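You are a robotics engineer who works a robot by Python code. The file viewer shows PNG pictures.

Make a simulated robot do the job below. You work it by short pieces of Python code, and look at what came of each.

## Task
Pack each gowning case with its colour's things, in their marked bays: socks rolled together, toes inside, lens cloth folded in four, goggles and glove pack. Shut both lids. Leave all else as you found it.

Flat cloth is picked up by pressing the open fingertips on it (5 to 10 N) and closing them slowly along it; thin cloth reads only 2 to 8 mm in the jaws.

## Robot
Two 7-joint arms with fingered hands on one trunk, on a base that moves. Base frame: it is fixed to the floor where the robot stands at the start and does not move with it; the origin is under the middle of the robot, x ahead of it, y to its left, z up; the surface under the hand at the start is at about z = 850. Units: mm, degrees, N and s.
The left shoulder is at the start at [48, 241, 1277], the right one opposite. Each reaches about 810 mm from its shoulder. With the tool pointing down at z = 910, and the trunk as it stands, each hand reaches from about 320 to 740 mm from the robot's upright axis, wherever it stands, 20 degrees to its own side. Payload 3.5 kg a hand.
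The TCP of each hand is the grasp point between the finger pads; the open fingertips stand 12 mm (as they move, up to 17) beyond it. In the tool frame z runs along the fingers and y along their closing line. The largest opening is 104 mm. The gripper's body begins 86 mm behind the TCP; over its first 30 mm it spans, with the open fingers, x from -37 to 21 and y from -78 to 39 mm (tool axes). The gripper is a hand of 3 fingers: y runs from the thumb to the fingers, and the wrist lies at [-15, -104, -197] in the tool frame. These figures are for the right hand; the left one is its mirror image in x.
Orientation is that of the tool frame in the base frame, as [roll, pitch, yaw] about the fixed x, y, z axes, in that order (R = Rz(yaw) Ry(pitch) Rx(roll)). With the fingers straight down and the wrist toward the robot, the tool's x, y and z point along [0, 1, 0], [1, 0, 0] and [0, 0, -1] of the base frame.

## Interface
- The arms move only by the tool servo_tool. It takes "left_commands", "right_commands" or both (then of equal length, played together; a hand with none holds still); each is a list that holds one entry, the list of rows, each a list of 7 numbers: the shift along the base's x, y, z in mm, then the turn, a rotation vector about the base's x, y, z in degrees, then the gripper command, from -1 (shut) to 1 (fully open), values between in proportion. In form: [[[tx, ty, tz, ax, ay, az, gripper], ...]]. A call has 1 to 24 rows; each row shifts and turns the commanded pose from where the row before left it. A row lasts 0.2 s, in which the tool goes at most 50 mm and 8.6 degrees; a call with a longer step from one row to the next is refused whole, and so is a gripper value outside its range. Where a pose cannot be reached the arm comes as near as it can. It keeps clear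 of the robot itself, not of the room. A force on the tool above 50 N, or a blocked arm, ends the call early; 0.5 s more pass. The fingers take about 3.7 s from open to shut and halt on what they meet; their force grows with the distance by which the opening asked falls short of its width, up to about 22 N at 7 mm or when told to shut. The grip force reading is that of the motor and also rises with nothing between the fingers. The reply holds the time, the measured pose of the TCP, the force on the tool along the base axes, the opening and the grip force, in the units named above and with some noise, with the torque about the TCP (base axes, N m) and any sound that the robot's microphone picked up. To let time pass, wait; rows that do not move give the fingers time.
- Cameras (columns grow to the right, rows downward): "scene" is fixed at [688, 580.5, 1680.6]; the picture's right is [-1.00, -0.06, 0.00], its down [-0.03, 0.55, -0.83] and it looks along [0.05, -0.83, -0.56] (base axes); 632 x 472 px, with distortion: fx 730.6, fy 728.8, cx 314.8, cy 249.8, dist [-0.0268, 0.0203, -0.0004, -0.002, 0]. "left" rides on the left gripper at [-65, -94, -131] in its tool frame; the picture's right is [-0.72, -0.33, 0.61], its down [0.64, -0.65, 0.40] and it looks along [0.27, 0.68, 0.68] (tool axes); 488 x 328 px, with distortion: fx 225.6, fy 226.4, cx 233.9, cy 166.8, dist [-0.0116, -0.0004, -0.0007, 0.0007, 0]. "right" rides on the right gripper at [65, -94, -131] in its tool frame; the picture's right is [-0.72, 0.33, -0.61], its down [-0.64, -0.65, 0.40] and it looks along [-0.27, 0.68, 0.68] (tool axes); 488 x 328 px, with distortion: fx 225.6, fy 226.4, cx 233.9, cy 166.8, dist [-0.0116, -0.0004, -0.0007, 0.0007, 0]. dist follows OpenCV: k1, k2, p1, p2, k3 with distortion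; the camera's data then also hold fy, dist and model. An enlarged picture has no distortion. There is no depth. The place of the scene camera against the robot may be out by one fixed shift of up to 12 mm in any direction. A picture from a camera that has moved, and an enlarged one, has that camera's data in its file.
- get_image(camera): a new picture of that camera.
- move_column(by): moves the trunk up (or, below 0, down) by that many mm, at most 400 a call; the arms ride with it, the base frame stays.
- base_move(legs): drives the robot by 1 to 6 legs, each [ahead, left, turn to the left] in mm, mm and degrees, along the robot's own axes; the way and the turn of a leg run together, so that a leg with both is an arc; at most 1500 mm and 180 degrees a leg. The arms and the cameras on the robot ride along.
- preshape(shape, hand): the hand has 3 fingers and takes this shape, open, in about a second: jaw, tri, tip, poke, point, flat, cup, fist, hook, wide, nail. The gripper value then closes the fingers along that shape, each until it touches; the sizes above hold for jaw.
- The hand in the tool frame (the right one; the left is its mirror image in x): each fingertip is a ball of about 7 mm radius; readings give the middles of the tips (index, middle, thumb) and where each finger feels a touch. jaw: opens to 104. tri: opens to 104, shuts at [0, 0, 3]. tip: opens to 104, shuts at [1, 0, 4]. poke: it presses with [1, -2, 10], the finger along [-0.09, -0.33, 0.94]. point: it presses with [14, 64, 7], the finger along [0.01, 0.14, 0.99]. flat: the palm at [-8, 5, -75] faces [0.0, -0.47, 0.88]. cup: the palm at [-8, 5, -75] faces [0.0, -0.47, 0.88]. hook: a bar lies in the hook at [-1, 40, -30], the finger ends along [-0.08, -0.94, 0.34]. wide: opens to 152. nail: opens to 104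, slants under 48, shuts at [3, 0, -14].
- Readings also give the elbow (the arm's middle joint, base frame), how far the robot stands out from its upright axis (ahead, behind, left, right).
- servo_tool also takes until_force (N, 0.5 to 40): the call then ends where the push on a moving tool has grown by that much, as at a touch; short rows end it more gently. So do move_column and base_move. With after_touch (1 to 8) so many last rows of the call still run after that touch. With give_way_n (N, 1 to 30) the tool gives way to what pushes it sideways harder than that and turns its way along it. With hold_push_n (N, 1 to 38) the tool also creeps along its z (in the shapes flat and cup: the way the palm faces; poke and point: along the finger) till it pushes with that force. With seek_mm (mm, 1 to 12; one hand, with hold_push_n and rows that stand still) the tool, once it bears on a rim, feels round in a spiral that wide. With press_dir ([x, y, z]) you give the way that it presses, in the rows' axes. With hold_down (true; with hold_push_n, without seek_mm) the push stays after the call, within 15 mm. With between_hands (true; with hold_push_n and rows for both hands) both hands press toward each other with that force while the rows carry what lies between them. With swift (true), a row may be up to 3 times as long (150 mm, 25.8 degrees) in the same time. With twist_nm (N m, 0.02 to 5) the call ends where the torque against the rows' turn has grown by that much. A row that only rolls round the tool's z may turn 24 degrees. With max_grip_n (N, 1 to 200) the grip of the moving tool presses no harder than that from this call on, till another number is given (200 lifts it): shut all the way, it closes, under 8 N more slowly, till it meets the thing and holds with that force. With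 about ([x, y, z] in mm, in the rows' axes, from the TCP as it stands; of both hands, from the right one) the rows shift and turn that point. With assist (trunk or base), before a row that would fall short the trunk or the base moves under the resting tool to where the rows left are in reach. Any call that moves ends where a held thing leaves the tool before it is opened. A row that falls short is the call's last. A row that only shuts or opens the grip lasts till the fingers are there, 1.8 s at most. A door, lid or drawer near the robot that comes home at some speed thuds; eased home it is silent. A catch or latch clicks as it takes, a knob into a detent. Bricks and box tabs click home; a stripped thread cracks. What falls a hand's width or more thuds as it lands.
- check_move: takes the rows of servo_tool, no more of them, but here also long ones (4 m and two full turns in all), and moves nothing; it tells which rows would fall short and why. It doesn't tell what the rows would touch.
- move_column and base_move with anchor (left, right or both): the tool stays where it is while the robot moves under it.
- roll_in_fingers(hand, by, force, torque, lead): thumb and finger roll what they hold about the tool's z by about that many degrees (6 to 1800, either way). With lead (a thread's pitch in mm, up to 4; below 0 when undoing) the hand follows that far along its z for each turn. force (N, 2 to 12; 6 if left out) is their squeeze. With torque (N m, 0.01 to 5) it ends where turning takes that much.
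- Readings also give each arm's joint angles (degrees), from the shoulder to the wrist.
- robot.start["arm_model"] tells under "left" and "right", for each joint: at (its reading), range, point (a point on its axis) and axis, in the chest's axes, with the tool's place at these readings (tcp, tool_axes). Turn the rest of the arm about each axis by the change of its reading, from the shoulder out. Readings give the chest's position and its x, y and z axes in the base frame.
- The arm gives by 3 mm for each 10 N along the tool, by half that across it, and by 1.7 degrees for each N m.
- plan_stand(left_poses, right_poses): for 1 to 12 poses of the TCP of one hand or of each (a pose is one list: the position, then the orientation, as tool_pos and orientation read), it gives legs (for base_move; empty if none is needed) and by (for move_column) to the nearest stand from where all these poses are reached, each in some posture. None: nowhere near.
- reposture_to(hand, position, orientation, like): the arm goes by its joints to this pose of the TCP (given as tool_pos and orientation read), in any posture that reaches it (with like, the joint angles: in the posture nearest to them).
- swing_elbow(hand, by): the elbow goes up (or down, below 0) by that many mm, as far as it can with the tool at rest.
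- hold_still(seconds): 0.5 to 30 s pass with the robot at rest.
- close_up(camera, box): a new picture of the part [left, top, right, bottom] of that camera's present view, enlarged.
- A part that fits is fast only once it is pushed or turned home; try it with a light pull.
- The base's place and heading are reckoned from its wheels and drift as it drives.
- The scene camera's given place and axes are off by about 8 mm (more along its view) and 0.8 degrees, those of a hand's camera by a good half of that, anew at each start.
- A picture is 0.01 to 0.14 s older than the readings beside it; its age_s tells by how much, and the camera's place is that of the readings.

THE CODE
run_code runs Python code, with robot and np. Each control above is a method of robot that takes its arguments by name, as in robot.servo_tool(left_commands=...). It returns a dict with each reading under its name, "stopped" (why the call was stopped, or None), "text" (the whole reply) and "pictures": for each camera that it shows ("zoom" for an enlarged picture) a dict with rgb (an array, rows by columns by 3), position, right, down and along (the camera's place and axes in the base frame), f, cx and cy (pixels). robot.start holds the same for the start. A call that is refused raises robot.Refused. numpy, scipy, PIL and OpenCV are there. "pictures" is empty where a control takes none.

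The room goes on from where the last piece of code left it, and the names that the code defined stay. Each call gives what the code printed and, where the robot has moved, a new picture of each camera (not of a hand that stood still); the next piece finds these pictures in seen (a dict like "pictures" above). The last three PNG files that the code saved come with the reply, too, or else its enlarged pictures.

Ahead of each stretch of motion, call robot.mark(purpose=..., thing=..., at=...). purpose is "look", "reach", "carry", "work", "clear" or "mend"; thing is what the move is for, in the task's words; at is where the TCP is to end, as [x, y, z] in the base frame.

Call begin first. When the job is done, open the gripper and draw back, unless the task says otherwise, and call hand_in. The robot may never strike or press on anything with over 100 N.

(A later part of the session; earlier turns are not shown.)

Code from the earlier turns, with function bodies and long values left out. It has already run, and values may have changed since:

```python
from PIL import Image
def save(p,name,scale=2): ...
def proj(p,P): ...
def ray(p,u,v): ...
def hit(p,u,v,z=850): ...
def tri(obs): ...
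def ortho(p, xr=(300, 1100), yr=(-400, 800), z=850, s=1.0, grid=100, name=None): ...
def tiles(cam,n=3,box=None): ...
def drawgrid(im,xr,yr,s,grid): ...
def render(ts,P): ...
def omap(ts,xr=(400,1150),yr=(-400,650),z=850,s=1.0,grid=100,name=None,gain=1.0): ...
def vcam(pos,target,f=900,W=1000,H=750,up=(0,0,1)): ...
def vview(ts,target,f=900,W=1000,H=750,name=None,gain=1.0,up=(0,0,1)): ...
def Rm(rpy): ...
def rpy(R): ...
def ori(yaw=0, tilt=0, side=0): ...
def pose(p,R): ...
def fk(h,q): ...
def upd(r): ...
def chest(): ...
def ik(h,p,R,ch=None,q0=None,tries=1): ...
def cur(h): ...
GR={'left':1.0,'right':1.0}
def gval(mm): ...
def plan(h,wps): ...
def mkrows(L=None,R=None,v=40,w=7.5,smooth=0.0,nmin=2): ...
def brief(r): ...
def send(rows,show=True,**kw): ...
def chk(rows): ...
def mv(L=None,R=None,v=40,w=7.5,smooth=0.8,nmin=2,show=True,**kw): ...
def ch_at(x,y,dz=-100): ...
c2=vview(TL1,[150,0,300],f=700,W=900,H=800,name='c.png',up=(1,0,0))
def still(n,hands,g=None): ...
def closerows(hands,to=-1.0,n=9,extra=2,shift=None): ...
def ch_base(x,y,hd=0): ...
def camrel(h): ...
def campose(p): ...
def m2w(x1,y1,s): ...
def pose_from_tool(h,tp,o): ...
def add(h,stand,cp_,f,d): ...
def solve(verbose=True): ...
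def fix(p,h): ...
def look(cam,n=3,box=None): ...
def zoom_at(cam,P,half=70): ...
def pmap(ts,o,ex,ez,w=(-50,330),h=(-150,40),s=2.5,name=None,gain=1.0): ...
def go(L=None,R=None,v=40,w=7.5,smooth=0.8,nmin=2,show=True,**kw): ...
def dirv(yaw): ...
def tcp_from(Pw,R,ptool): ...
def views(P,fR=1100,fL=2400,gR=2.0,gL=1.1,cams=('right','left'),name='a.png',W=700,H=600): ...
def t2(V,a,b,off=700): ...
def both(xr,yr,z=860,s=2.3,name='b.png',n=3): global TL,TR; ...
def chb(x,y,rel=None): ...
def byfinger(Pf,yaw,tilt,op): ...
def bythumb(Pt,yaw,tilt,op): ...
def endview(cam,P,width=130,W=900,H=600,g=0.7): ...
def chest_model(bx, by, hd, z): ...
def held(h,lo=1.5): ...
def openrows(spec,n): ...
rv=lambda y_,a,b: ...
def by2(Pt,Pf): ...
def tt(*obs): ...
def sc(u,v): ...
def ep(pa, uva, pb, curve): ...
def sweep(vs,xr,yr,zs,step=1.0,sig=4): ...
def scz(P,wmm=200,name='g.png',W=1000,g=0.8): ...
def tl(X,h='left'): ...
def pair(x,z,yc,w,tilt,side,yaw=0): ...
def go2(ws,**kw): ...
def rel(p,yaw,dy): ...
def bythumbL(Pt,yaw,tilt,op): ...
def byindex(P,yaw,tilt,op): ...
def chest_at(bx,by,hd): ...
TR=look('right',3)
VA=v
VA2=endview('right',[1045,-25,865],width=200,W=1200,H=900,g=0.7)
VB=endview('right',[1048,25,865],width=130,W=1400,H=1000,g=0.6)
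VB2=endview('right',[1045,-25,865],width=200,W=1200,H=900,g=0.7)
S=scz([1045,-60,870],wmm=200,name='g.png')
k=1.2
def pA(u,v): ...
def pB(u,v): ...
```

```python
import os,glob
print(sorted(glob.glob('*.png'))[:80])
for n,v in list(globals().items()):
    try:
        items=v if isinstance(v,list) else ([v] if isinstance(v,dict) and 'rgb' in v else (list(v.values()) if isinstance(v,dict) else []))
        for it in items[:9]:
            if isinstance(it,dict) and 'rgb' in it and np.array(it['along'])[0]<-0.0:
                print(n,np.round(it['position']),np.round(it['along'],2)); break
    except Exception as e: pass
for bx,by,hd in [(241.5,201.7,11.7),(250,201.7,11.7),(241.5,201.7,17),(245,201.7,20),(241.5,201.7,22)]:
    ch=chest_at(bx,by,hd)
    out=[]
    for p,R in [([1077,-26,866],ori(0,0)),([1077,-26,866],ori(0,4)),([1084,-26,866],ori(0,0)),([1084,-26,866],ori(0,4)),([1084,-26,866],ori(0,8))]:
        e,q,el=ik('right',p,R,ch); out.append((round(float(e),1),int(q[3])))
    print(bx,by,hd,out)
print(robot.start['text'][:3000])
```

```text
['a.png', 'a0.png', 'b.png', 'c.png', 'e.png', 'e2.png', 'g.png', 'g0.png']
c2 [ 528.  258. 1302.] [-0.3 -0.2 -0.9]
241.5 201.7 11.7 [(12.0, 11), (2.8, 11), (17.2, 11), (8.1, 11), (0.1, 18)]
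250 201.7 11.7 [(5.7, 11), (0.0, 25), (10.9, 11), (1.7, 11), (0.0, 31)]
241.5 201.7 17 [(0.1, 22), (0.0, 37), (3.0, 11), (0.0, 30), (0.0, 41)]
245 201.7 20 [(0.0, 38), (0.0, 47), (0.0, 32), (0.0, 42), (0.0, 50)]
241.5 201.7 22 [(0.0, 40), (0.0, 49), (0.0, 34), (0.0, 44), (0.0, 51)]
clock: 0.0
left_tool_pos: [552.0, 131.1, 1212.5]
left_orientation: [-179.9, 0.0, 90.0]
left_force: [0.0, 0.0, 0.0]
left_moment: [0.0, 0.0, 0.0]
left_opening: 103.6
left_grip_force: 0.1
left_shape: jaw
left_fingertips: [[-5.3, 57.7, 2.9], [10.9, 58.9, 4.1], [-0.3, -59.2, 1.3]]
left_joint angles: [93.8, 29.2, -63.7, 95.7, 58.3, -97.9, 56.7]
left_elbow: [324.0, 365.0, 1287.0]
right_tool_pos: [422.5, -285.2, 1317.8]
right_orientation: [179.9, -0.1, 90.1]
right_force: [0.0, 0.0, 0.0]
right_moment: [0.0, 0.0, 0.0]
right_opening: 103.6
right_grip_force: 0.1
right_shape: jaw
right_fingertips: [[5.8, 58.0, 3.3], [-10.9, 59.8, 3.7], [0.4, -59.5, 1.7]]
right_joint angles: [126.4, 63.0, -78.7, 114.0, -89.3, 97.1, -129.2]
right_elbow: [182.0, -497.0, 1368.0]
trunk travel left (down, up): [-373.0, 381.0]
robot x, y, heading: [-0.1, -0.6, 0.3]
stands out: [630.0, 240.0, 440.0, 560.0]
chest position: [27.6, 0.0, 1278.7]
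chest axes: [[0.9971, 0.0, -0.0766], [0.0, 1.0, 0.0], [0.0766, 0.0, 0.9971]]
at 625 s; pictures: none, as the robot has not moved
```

```python
print(type(c2), c2.keys() if isinstance(c2,dict) else len(c2))
it=c2 if isinstance(c2,dict) else c2[0]
Image.fromarray(it['rgb']).save('a.png')
print(np.round(it['position']),it['along'],it['right'],it['down'],it['f'])
```

```text
<class 'dict'> dict_keys(['position', 'right', 'down', 'along', 'f', 'cx', 'cy', 'W', 'H', 'rgb'])
[ 528.  258. 1302.] [-0.3 -0.2 -0.9] [ 0.  -1.   0.2] [-0.9  0.1  0.3] 700
at 625 s; pictures: a.png
```

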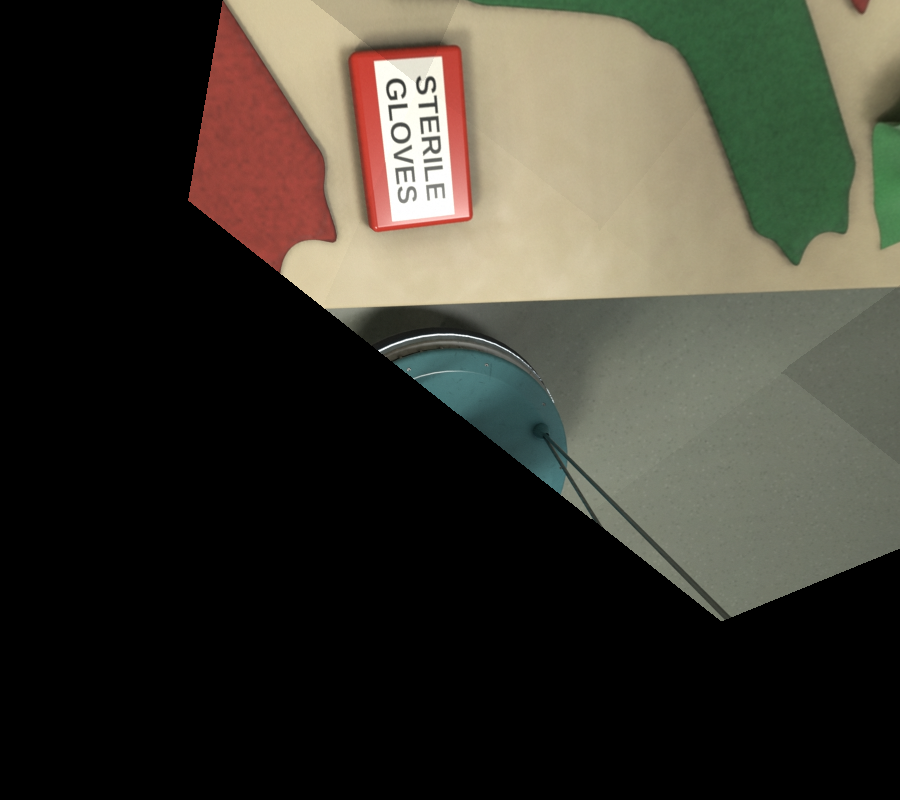

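```python
TRprev=TR
TR=look('right',3)
def vv(ts,P,width=200,W=950,H=750,g=0.7):
    d=np.linalg.norm(np.array(P)-ts[0]['position']); f=W*d/width
    v=vview(ts,P,f=f,W=W,H=H); im=v['rgb'].astype(float); m=np.percentile(im[im.sum(2)>0],95)
    v['rgb']=(255*np.clip(im/m*0.85,0,1)**g).astype(np.uint8); return v
SA=vv(TRprev,[1050,135,890]); SB=endview('right',[1050,135,890],width=200,W=950,H=750,g=0.8)
Image.fromarray(np.hstack([SA['rgb'],SB['rgb']])).save('a.png')
```

```text
at 625 s; pictures: a.png
```

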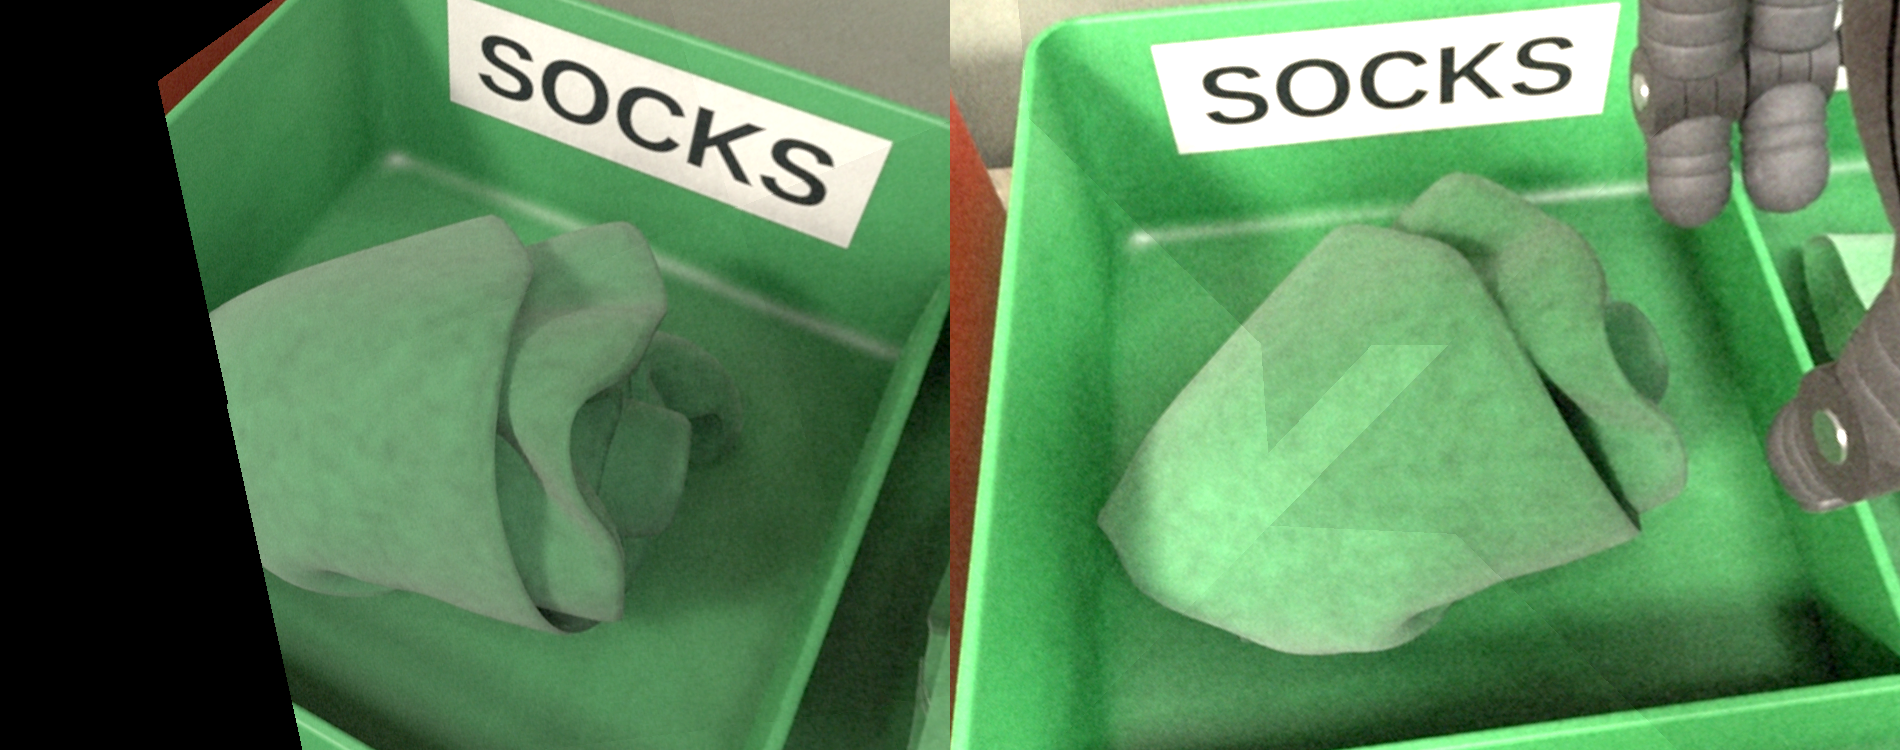

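```python
def a(u,v): return (SA,u,v)
def b(u,v): return (SB,u-950,v)
print('outer tip',tt(a(492,216),b(1345,226)))
print('outer tip2',tt(a(530,265),b(1455,252)))
print('inner tip',tt(a(628,224),b(1458,173)))
print('inner r',tt(a(618,618),b(1685,490)))
print('front r',tt(a(552,630),b(1638,538)))
print('label',tt(a(450,100),b(1179,154)),tt(a(849,247),b(1604,112)),tt(a(891,143),b(1620,3)))
print('floor corner',tt(a(395,160),b(1138,238)))
```

```text
outer tip ([1081.7, 148.6, 902.4], array([0.5, 0.5]))
outer tip2 ([1058.9, 128.3, 919.5], array([0.7, 0.7]))
inner tip ([1095.4, 122.0, 901.3], array([0.6, 0.6]))
inner r ([1018.1, 86.3, 886.7], array([0.4, 0.4]))
front r ([1011.8, 96.5, 880.9], array([0.1, 0.1]))
label ([1130.9, 188.6, 880.1], array([0.5, 0.5])) ([1132.0, 78.2, 881.5], array([0.4, 0.4])) ([1131.9, 79.0, 915.3], array([0.7, 0.7]))
floor corner ([1124.5, 203.7, 856.6], array([0.8, 0.8]))
at 625 s; pictures: none, as the robot has not moved
```

```python
robot.mark(purpose="mend",thing="green lens cloth",at=[1077,-25,868])
r=upd(robot.base_move(legs=[[0,0,7.0]],anchor='right')); brief(r)
r=go(R=[([1050,-10,950],ori(0,2),30),([1072,-25,905],ori(0,2),30)],v=30)
V=views([1075,-25,865],W=1000,H=750,cams=('right',),name='a.png')
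TR=look('right',3); omap(TR,xr=(960,1160),yr=(-120,220),z=866,s=4,grid=50,gain=2.4,name='b.png')
SC=endview('right',[1055,110,885],width=150,W=1100,H=850,g=0.7); Image.fromarray(SC['rgb']).save('c.png')
```

```text
t=626.5 stop=None
  L p=[685.2, 320.9, 943.8] o=[168.2, 0.2, 34.2] F=[0.0, -1.3, -0.9] open=32.7 gf=0.1 q=[71, 26, -57, 113, 71, -66, 0]
  R p=[1015.3, 87.5, 954.1] o=[179.9, -0.2, 90.3] F=[-1.1, 0.1, -0.1] open=29.2 gf=0.0 q=[84, 38, -53, 68, 44, -79, 39] | robot x, y, heading: [243.0, 199.6, 19.1] | chest position: [308.3, 219.9, 1135.1]
t=628.2 stop=None
  L p=[685.2, 320.8, 943.9] o=[168.2, 0.2, 34.2] F=[0.5, -0.8, -0.6] open=32.7 gf=0.1 q=[71, 26, -57, 113, 71, -66, 0]
  R p=[1072.2, -25.2, 904.5] o=[178.0, 0.0, 89.9] F=[0.0, 0.4, 0.1] open=29.2 gf=0.1 q=[82, 39, -49, 44, 48, -61, 17] | right joints allow a turn about the tool's z of: [40.0, -20.0] | robot x, y, heading: [243.0, 199.6, 19.1] | chest position: [308.3, 219.8, 1135.2]
at 628 s; pictures: scene, right, left, a.png, b.png, c.png
```

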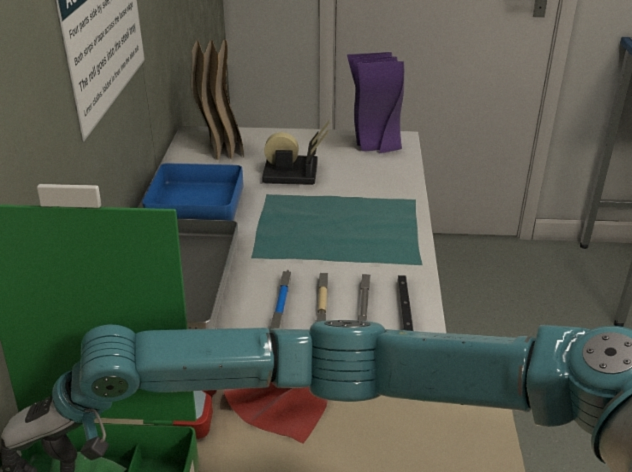

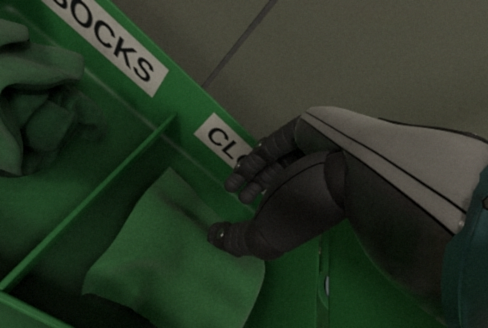

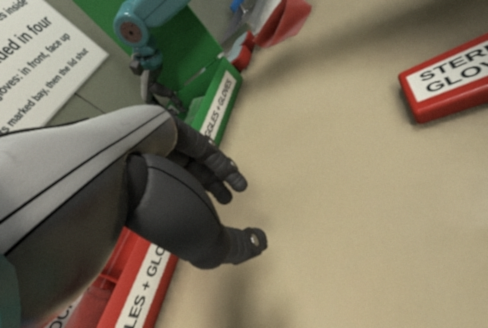

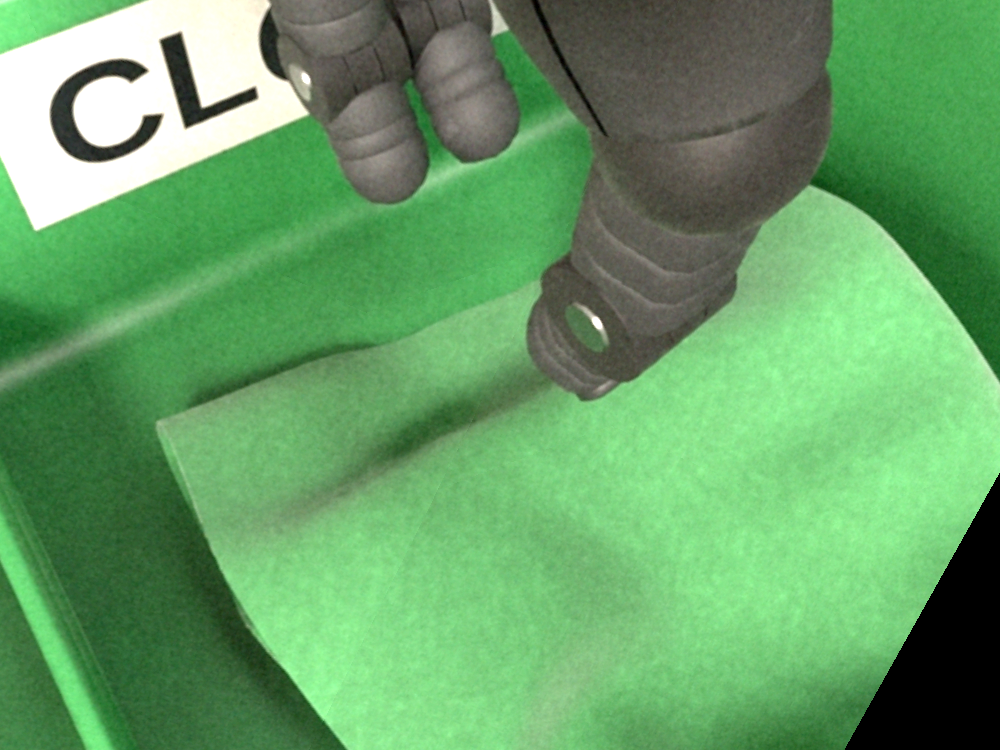

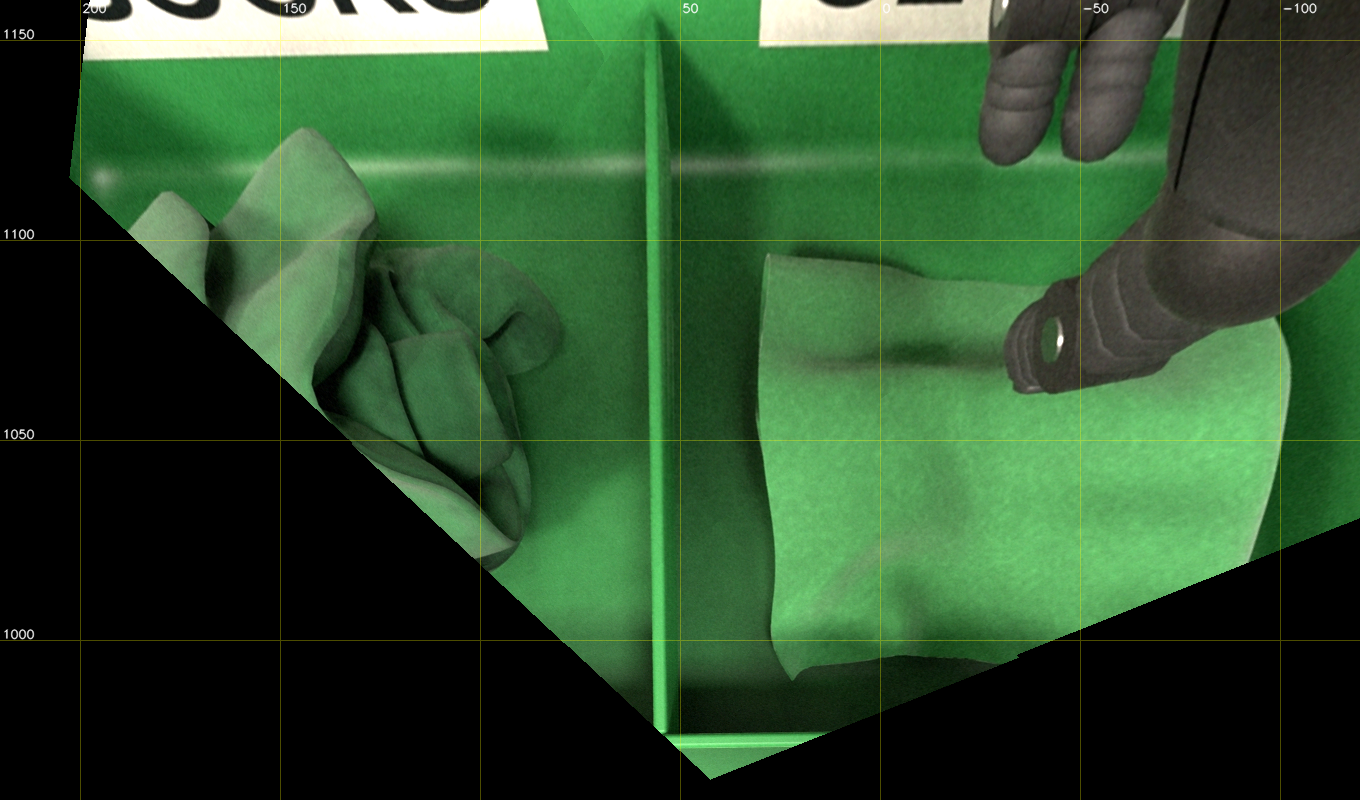

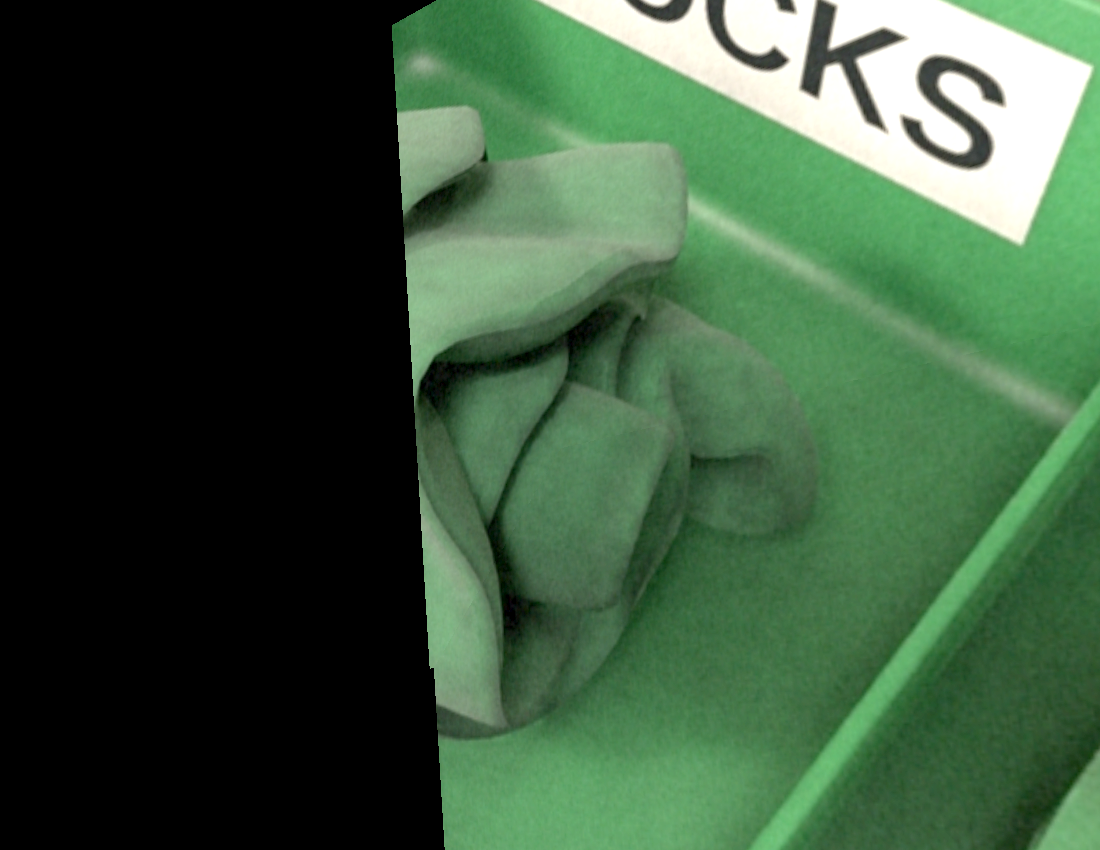

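```python
print(hit(SB,30,168,850), hit(SB,55,166,850))
r=go(R=[([1077,-27,885],ori(0,0),30),([1077.5,-27,872],ori(0,0),30)],v=14)
r=send(still(5,['right']),hold_push_n=6,press_dir=[0,0,-1])
V=views([1075,-27,865],W=1000,H=750,cams=('right',),name='a.png')
```

```text
[1163.9  251.8  850. ] [1163.9  244.6  850. ]
t=629.5 stop=None
  L p=[684.2, 320.8, 944.3] o=[168.2, 0.1, 34.2] F=[0.0, -1.1, -1.2] open=32.7 gf=0.1 q=[71, 26, -57, 113, 71, -66, 0]
  R p=[1076.8, -26.9, 875.0] o=[179.6, 0.1, 89.9] F=[-8.6, 0.1, 4.6] open=28.6 gf=0.0 q=[83, 34, -48, 32, 48, -56, 12] | right_touch: [-, [-10.9, 55.2, -32.4], -] | right joints allow a turn about the tool's z of: [30.0, -10.0] | robot x, y, heading: [242.9, 199.6, 19.1] | chest position: [307.1, 219.9, 1135.3]
t=630.7 stop=None
  L p=[684.3, 320.9, 944.3] o=[168.2, 0.1, 34.2] F=[0.0, -1.1, -1.1] open=32.7 gf=0.1 q=[71, 26, -57, 113, 71, -66, 0]
  R p=[1076.8, -26.6, 872.8] o=[179.5, 0.1, 89.9] F=[-7.4, -0.6, 4.5] open=28.6 gf=0.2 q=[82, 35, -48, 33, 48, -56, 12] | left_mean force: [0.1, -1.0, -1.09] | right_mean force: [-8.69, 0.37, 4.49] | right_touch: [-, [-11.6, 57.9, -32.5], -] | right joints allow a turn about the tool's z of: [30.0, -10.0] | robot x, y, heading: [243.0, 199.6, 19.1] | chest position: [307.3, 219.9, 1135.2]
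at 631 s; pictures: scene, right, a.png
```

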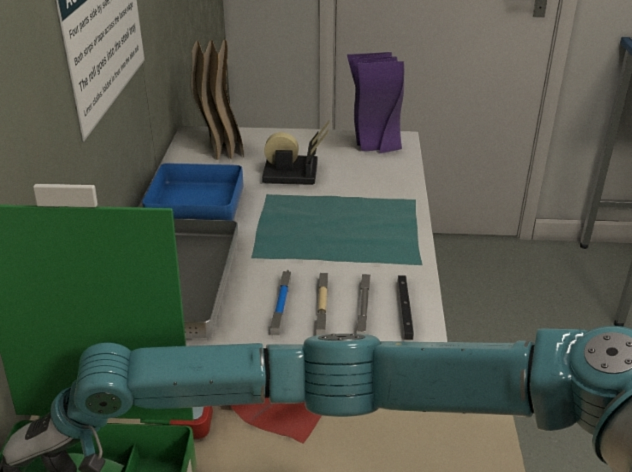

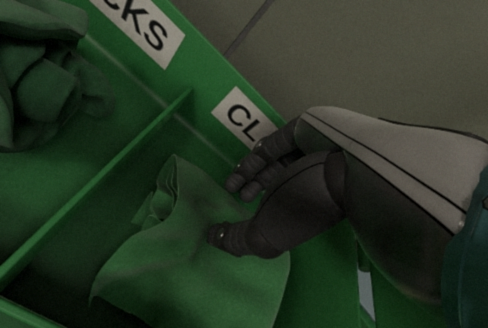

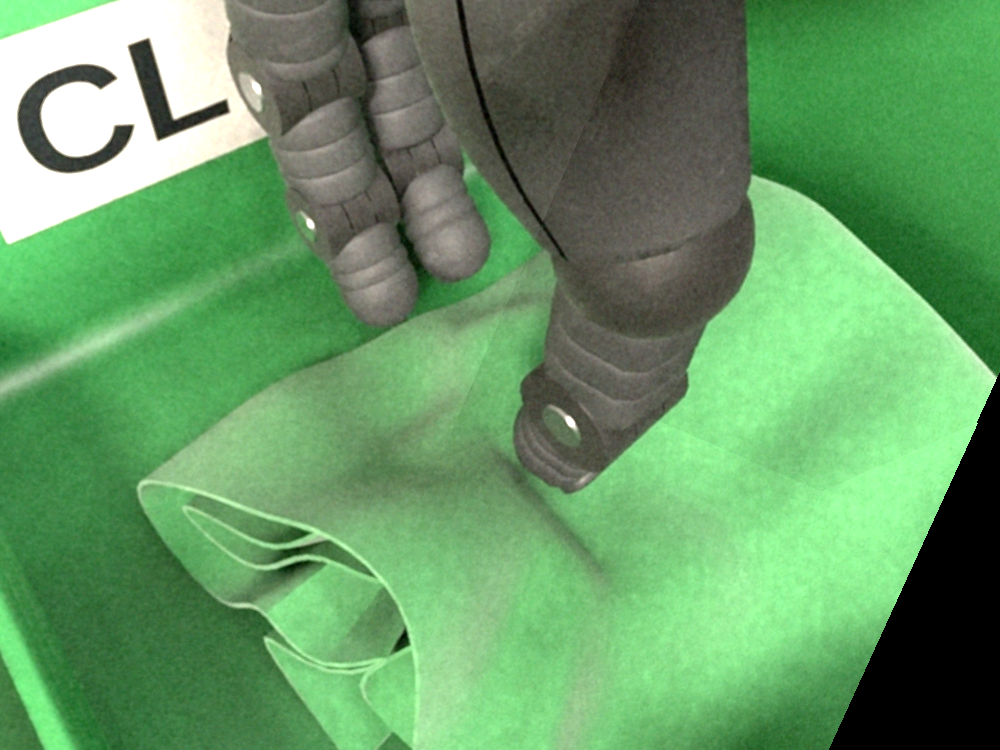

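```python
rows={'right':[[-2,0,0,0,0,0,GR['right']],[-2,0,0,0,0,0,GR['right']]]+still(4,['right'])['right']}
r=send(rows,hold_push_n=6,press_dir=[0,0,-1])
V=views([1075,-27,865],W=1000,H=750,cams=('right',),name='a.png')
```

```text
t=632.6 stop=None
  L p=[684.9, 321.0, 943.9] o=[168.2, 0.2, 34.2] F=[0.1, -1.0, -1.1] open=32.7 gf=0.0 q=[71, 26, -57, 113, 71, -66, 0]
  R p=[1073.4, -26.4, 867.9] o=[180.0, 0.0, 90.0] F=[-0.3, -0.6, 4.2] open=25.1 gf=1.0 q=[81, 35, -48, 34, 48, -57, 13] | left_mean force: [0.05, -1.03, -1.06] | right_mean force: [-0.93, -0.05, 3.17] | right joints allow a turn about the tool's z of: [30.0, -10.0] | robot x, y, heading: [243.0, 199.7, 19.1] | chest position: [307.9, 220.0, 1135.2]
at 633 s; pictures: scene, right, a.png
```

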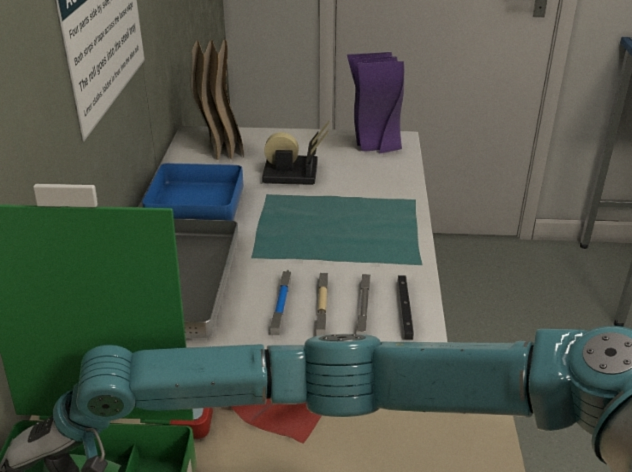

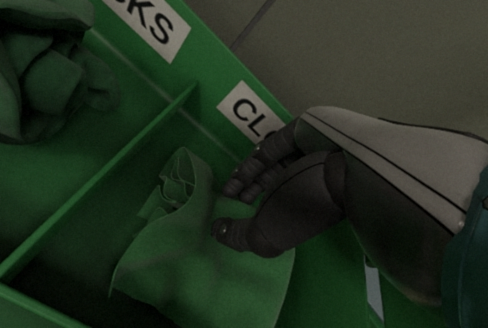

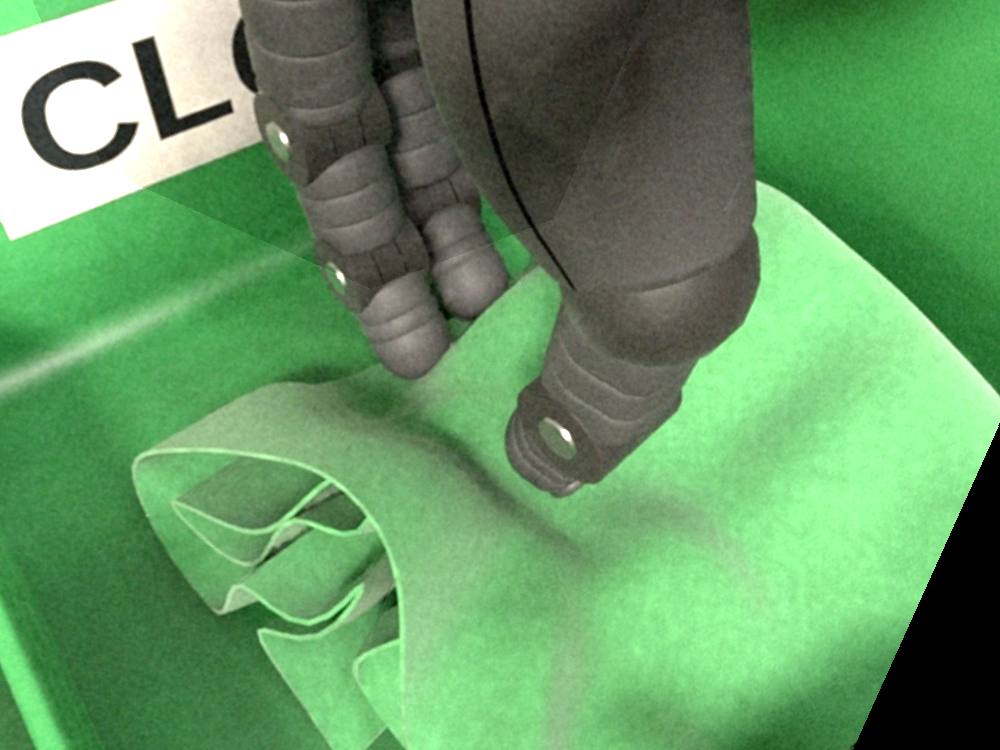

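```python
r=send(closerows(['right'],to=-1.0,n=6,extra=2,shift={'right':[-5,0,0]}),hold_push_n=6,press_dir=[0,0,-1],max_grip_n=12)
V=views([1070,-27,865],W=1000,H=750,cams=('right',),name='a.png')
```

```text
t=635.0 stop=None
  L p=[684.7, 321.1, 944.1] o=[168.2, 0.2, 34.2] F=[-0.2, -1.1, -0.8] open=32.7 gf=0.3 q=[71, 26, -57, 113, 71, -66, 0]
  R p=[1069.4, -25.2, 867.7] o=[179.7, 0.0, 90.1] F=[1.5, 1.0, 7.0] open=11.1 gf=11.3 q=[80, 37, -48, 39, 48, -57, 15] | left_mean force: [0.06, -1.17, -0.92] | right_mean force: [1.51, 0.71, 6.5] | right joints allow a turn about the tool's z of: [40.0, -20.0] | robot x, y, heading: [243.0, 199.7, 19.1] | chest position: [307.7, 220.2, 1135.2]
at 635 s; pictures: scene, right, a.png
```

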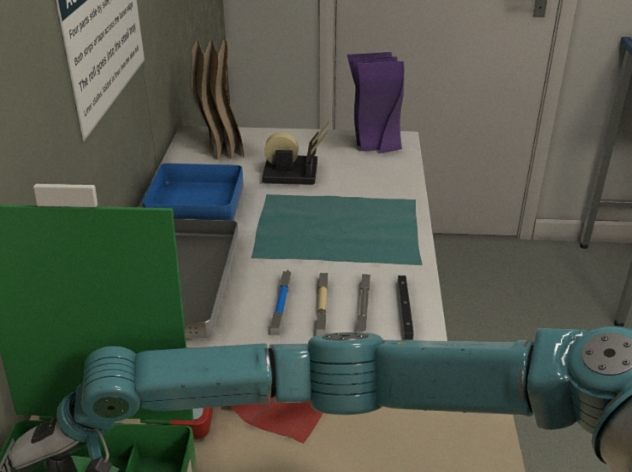

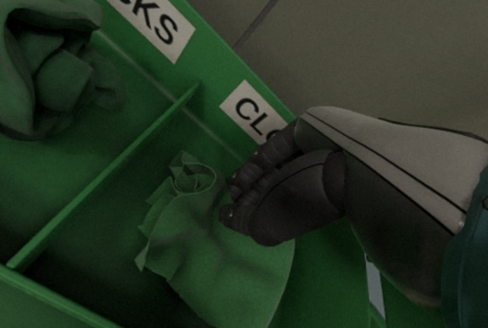

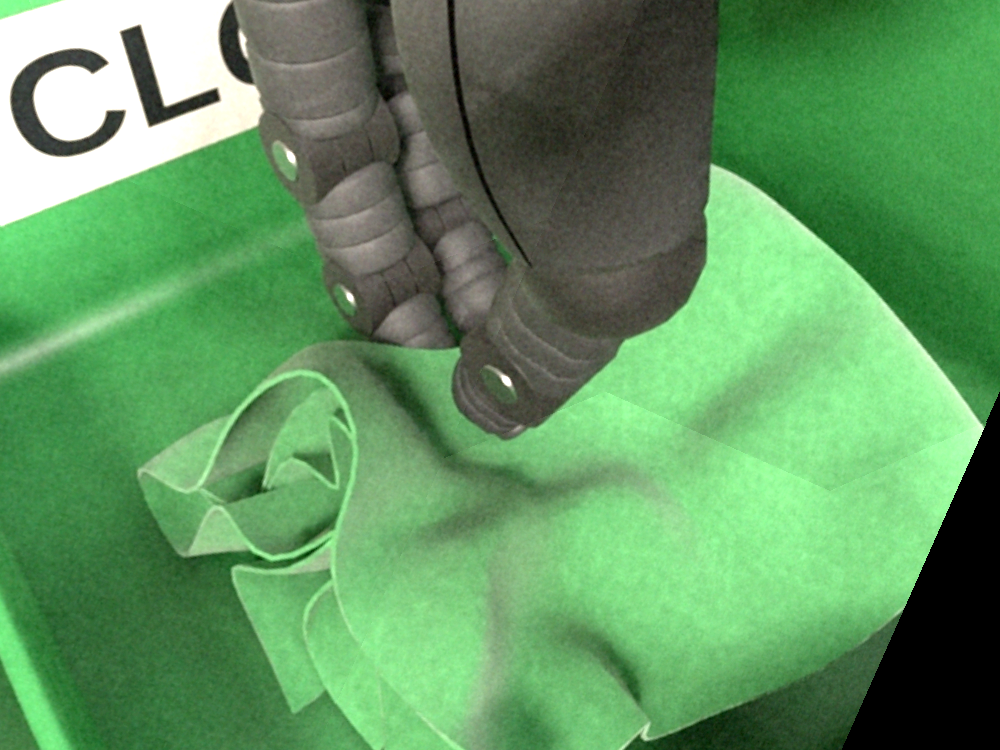

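```python
robot.mark(purpose="mend",thing="green lens cloth",at=[1015,-25,975])
r=go(R=[([1064,-25,890],ori(0,0),None),([1040,-25,935],ori(0,0),None),([1018,-25,975],ori(0,0),None)],v=16)
V=views([1018,-25,925],W=1000,H=750,cams=('right','left'),name='a.png')
S=scz([1018,-25,925],wmm=220,name='g.png')
```

```text
t=637.6 stop=None
  L p=[685.2, 320.9, 943.9] o=[168.2, 0.2, 34.2] F=[0.4, -1.2, -1.4] open=32.7 gf=0.1 q=[71, 26, -57, 113, 71, -66, 0]
  R p=[1017.2, -26.5, 971.4] o=[-179.9, 0.0, 90.1] F=[0.7, 0.4, -0.4] open=4.6 gf=12.3 q=[81, 49, -45, 68, 49, -78, 26] | right joints allow a turn about the tool's z of: [70.0, -50.0] | robot x, y, heading: [243.0, 199.7, 19.1] | chest position: [308.3, 219.9, 1135.1]
at 638 s; pictures: scene, right, a.png, g.png
```

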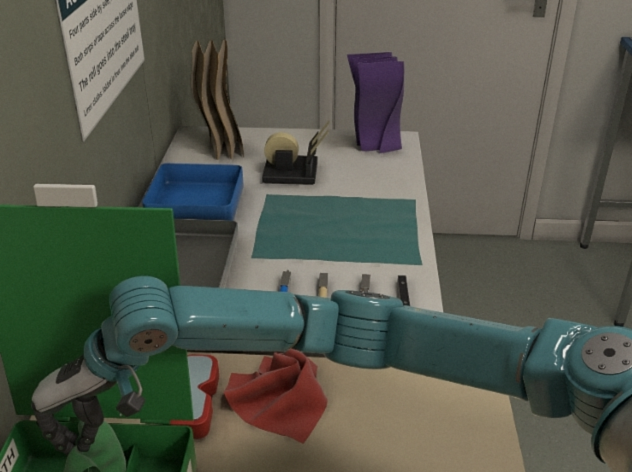

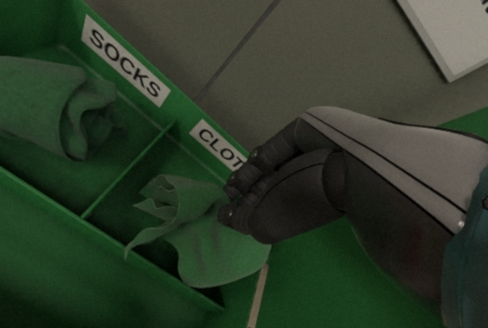

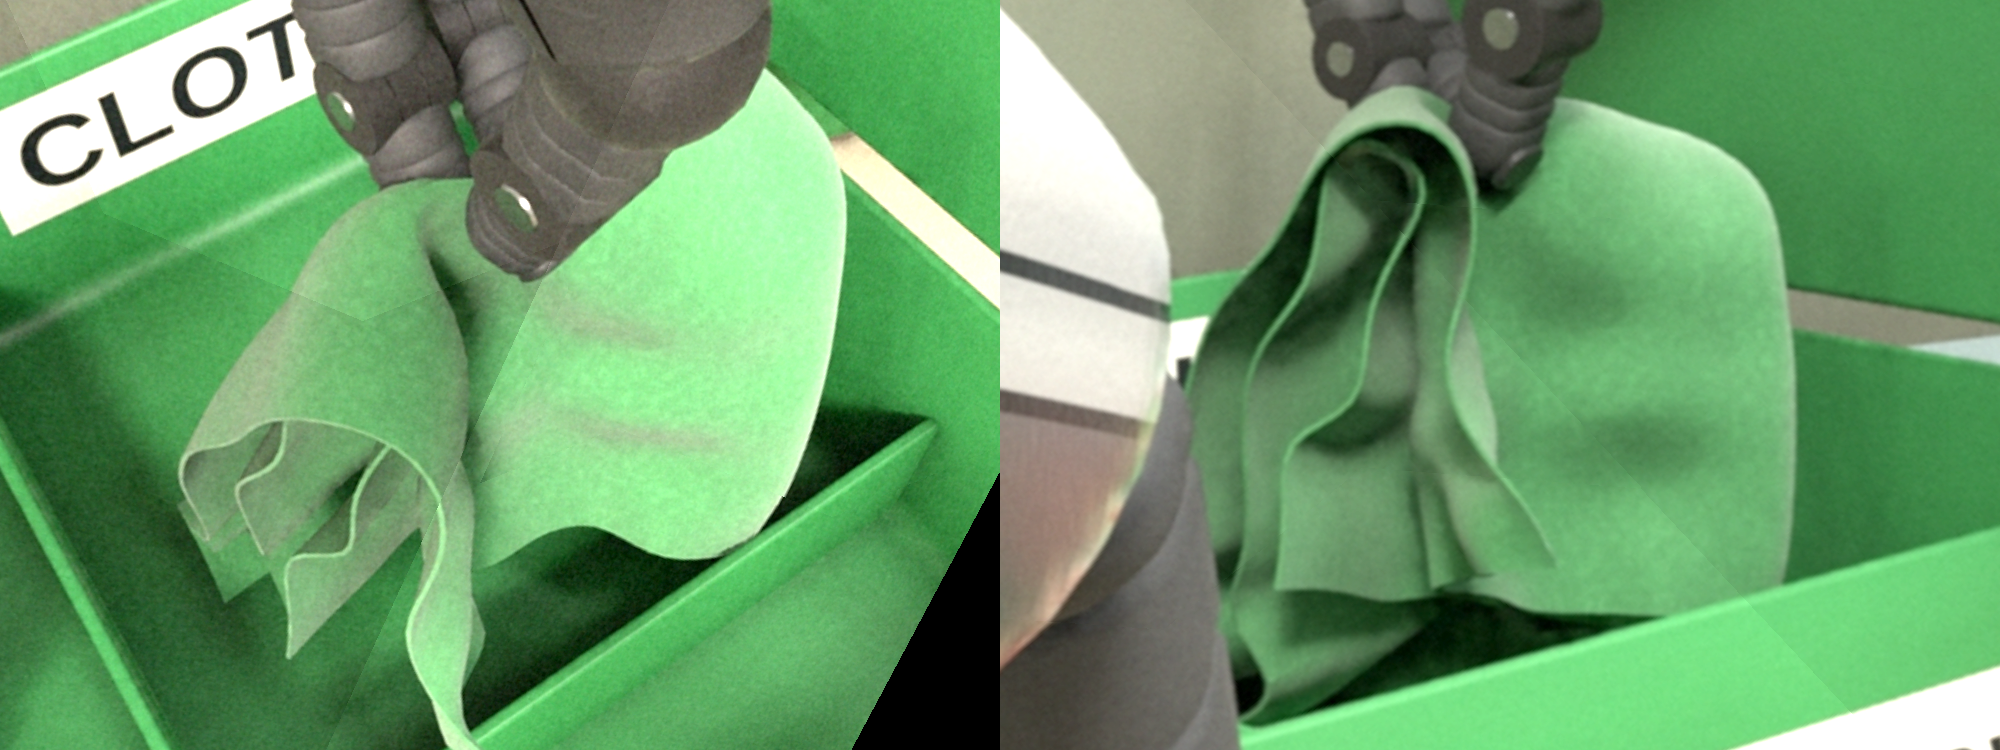

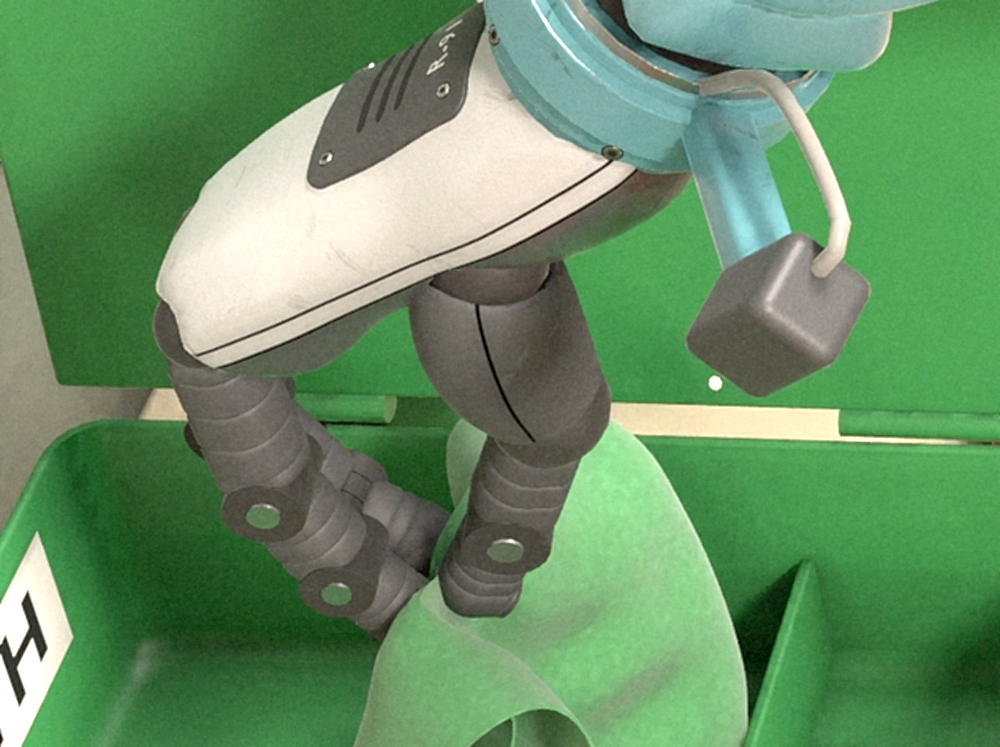

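```python
A=endview('right',[1015,0,915],width=210,W=1000,H=850,g=0.7); B=endview('left',[1015,-10,915],width=190,W=1000,H=850,g=0.7)
Image.fromarray(np.hstack([A['rgb'],B['rgb']])).save('a.png')
print(A['position'],B['position'])
```

```text
[ 922.6   37.9 1100.8] [ 569.7  383.1 1049.4]
at 638 s; pictures: a.png
```

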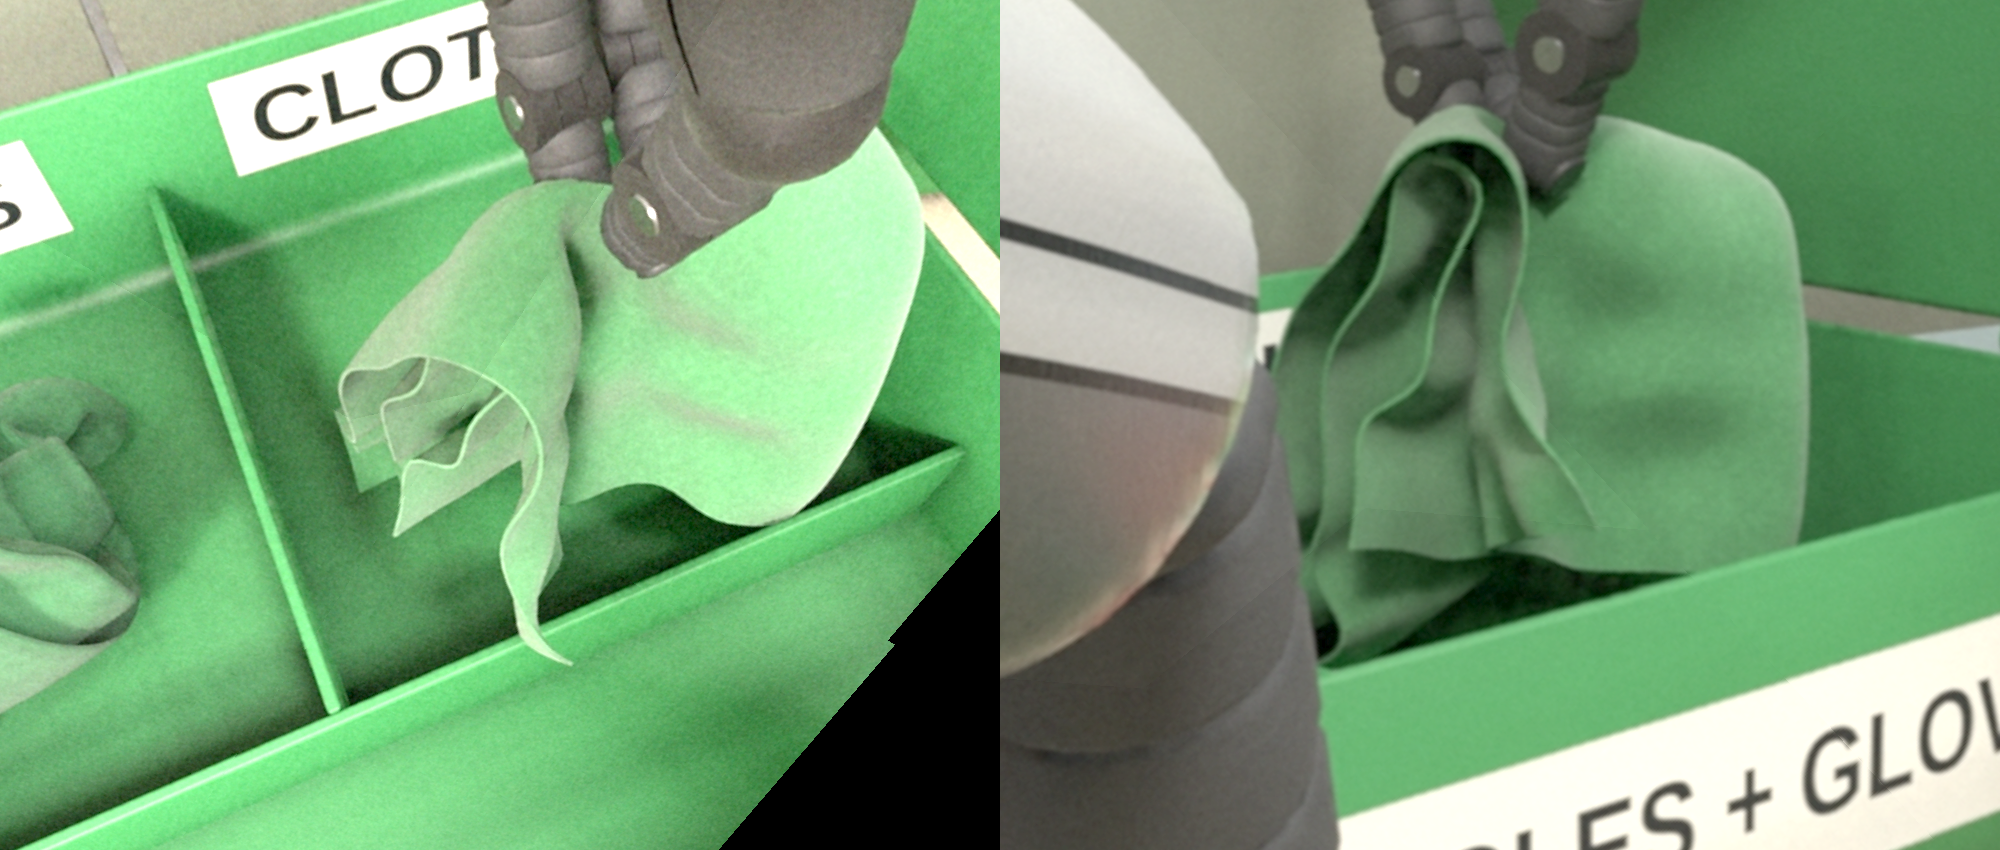

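```python
def a(u,v): return (A,u,v)
def b(u,v): return (B,u-1000,v)
print('c1',tt(a(572,665),b(1595,528)))
print('c2',tt(a(394,537),b(1350,548)))
print('outer top',tt(a(420,356),b(1468,141)))
print('c2 kink',tt(a(405,462),b(1363,422)))
print('c3?',tt(a(359,492),b(1322,670)))
for z in (855,865,875,885): print(z,hit(A,359,492,z).round(),hit(A,335,410,z).round(),hit(A,760,527,z).round())
```

```text
c1 ([966.4, 7.3, 907.1], array([2.5, 2.5]))
c2 ([1008.0, 29.7, 898.7], array([2.1, 2.1]))
outer top ([998.1, 16.6, 974.3], array([3.2, 3.2]))
c2 kink ([1013.0, 23.0, 920.4], array([1.6, 1.6]))
c3? ([1028.6, 28.1, 872.4], array([4.2, 4.2]))
855 [1040.   31.  855.] [1067.   29.  855.] [991. -64. 855.]
865 [1036.   31.  865.] [1061.   29.  865.] [988. -60. 865.]
875 [1031.   31.  875.] [1055.   29.  875.] [985. -56. 875.]
885 [1026.   31.  885.] [1049.   30.  885.] [982. -52. 885.]
at 638 s; pictures: none, as the robot has not moved
```

```python
r=go(R=[([1012,-26,992],ori(0,0),None),([998,-26,998],ori(0,0),None)],v=14)
A=endview('right',[1000,0,925],width=210,W=1000,H=850,g=0.7); B=endview('left',[1000,-10,925],width=190,W=1000,H=850,g=0.7)
Image.fromarray(np.hstack([A['rgb'],B['rgb']])).save('a.png')
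```

```text
t=639.6 stop=None
  L p=[685.2, 320.9, 943.8] o=[168.2, 0.2, 34.2] F=[0.3, -1.6, -1.1] open=32.7 gf=0.0 q=[71, 26, -57, 113, 71, -66, 0]
  R p=[998.1, -26.1, 998.0] o=[-179.9, 0.0, 90.1] F=[0.1, -0.1, -1.0] open=4.6 gf=12.0 q=[81, 52, -44, 74, 50, -83, 28] | right joints allow a turn about the tool's z of: [80.0, -60.0] | robot x, y, heading: [243.0, 199.7, 19.1] | chest position: [308.3, 219.9, 1135.1]
at 640 s; pictures: scene, right, a.png
```

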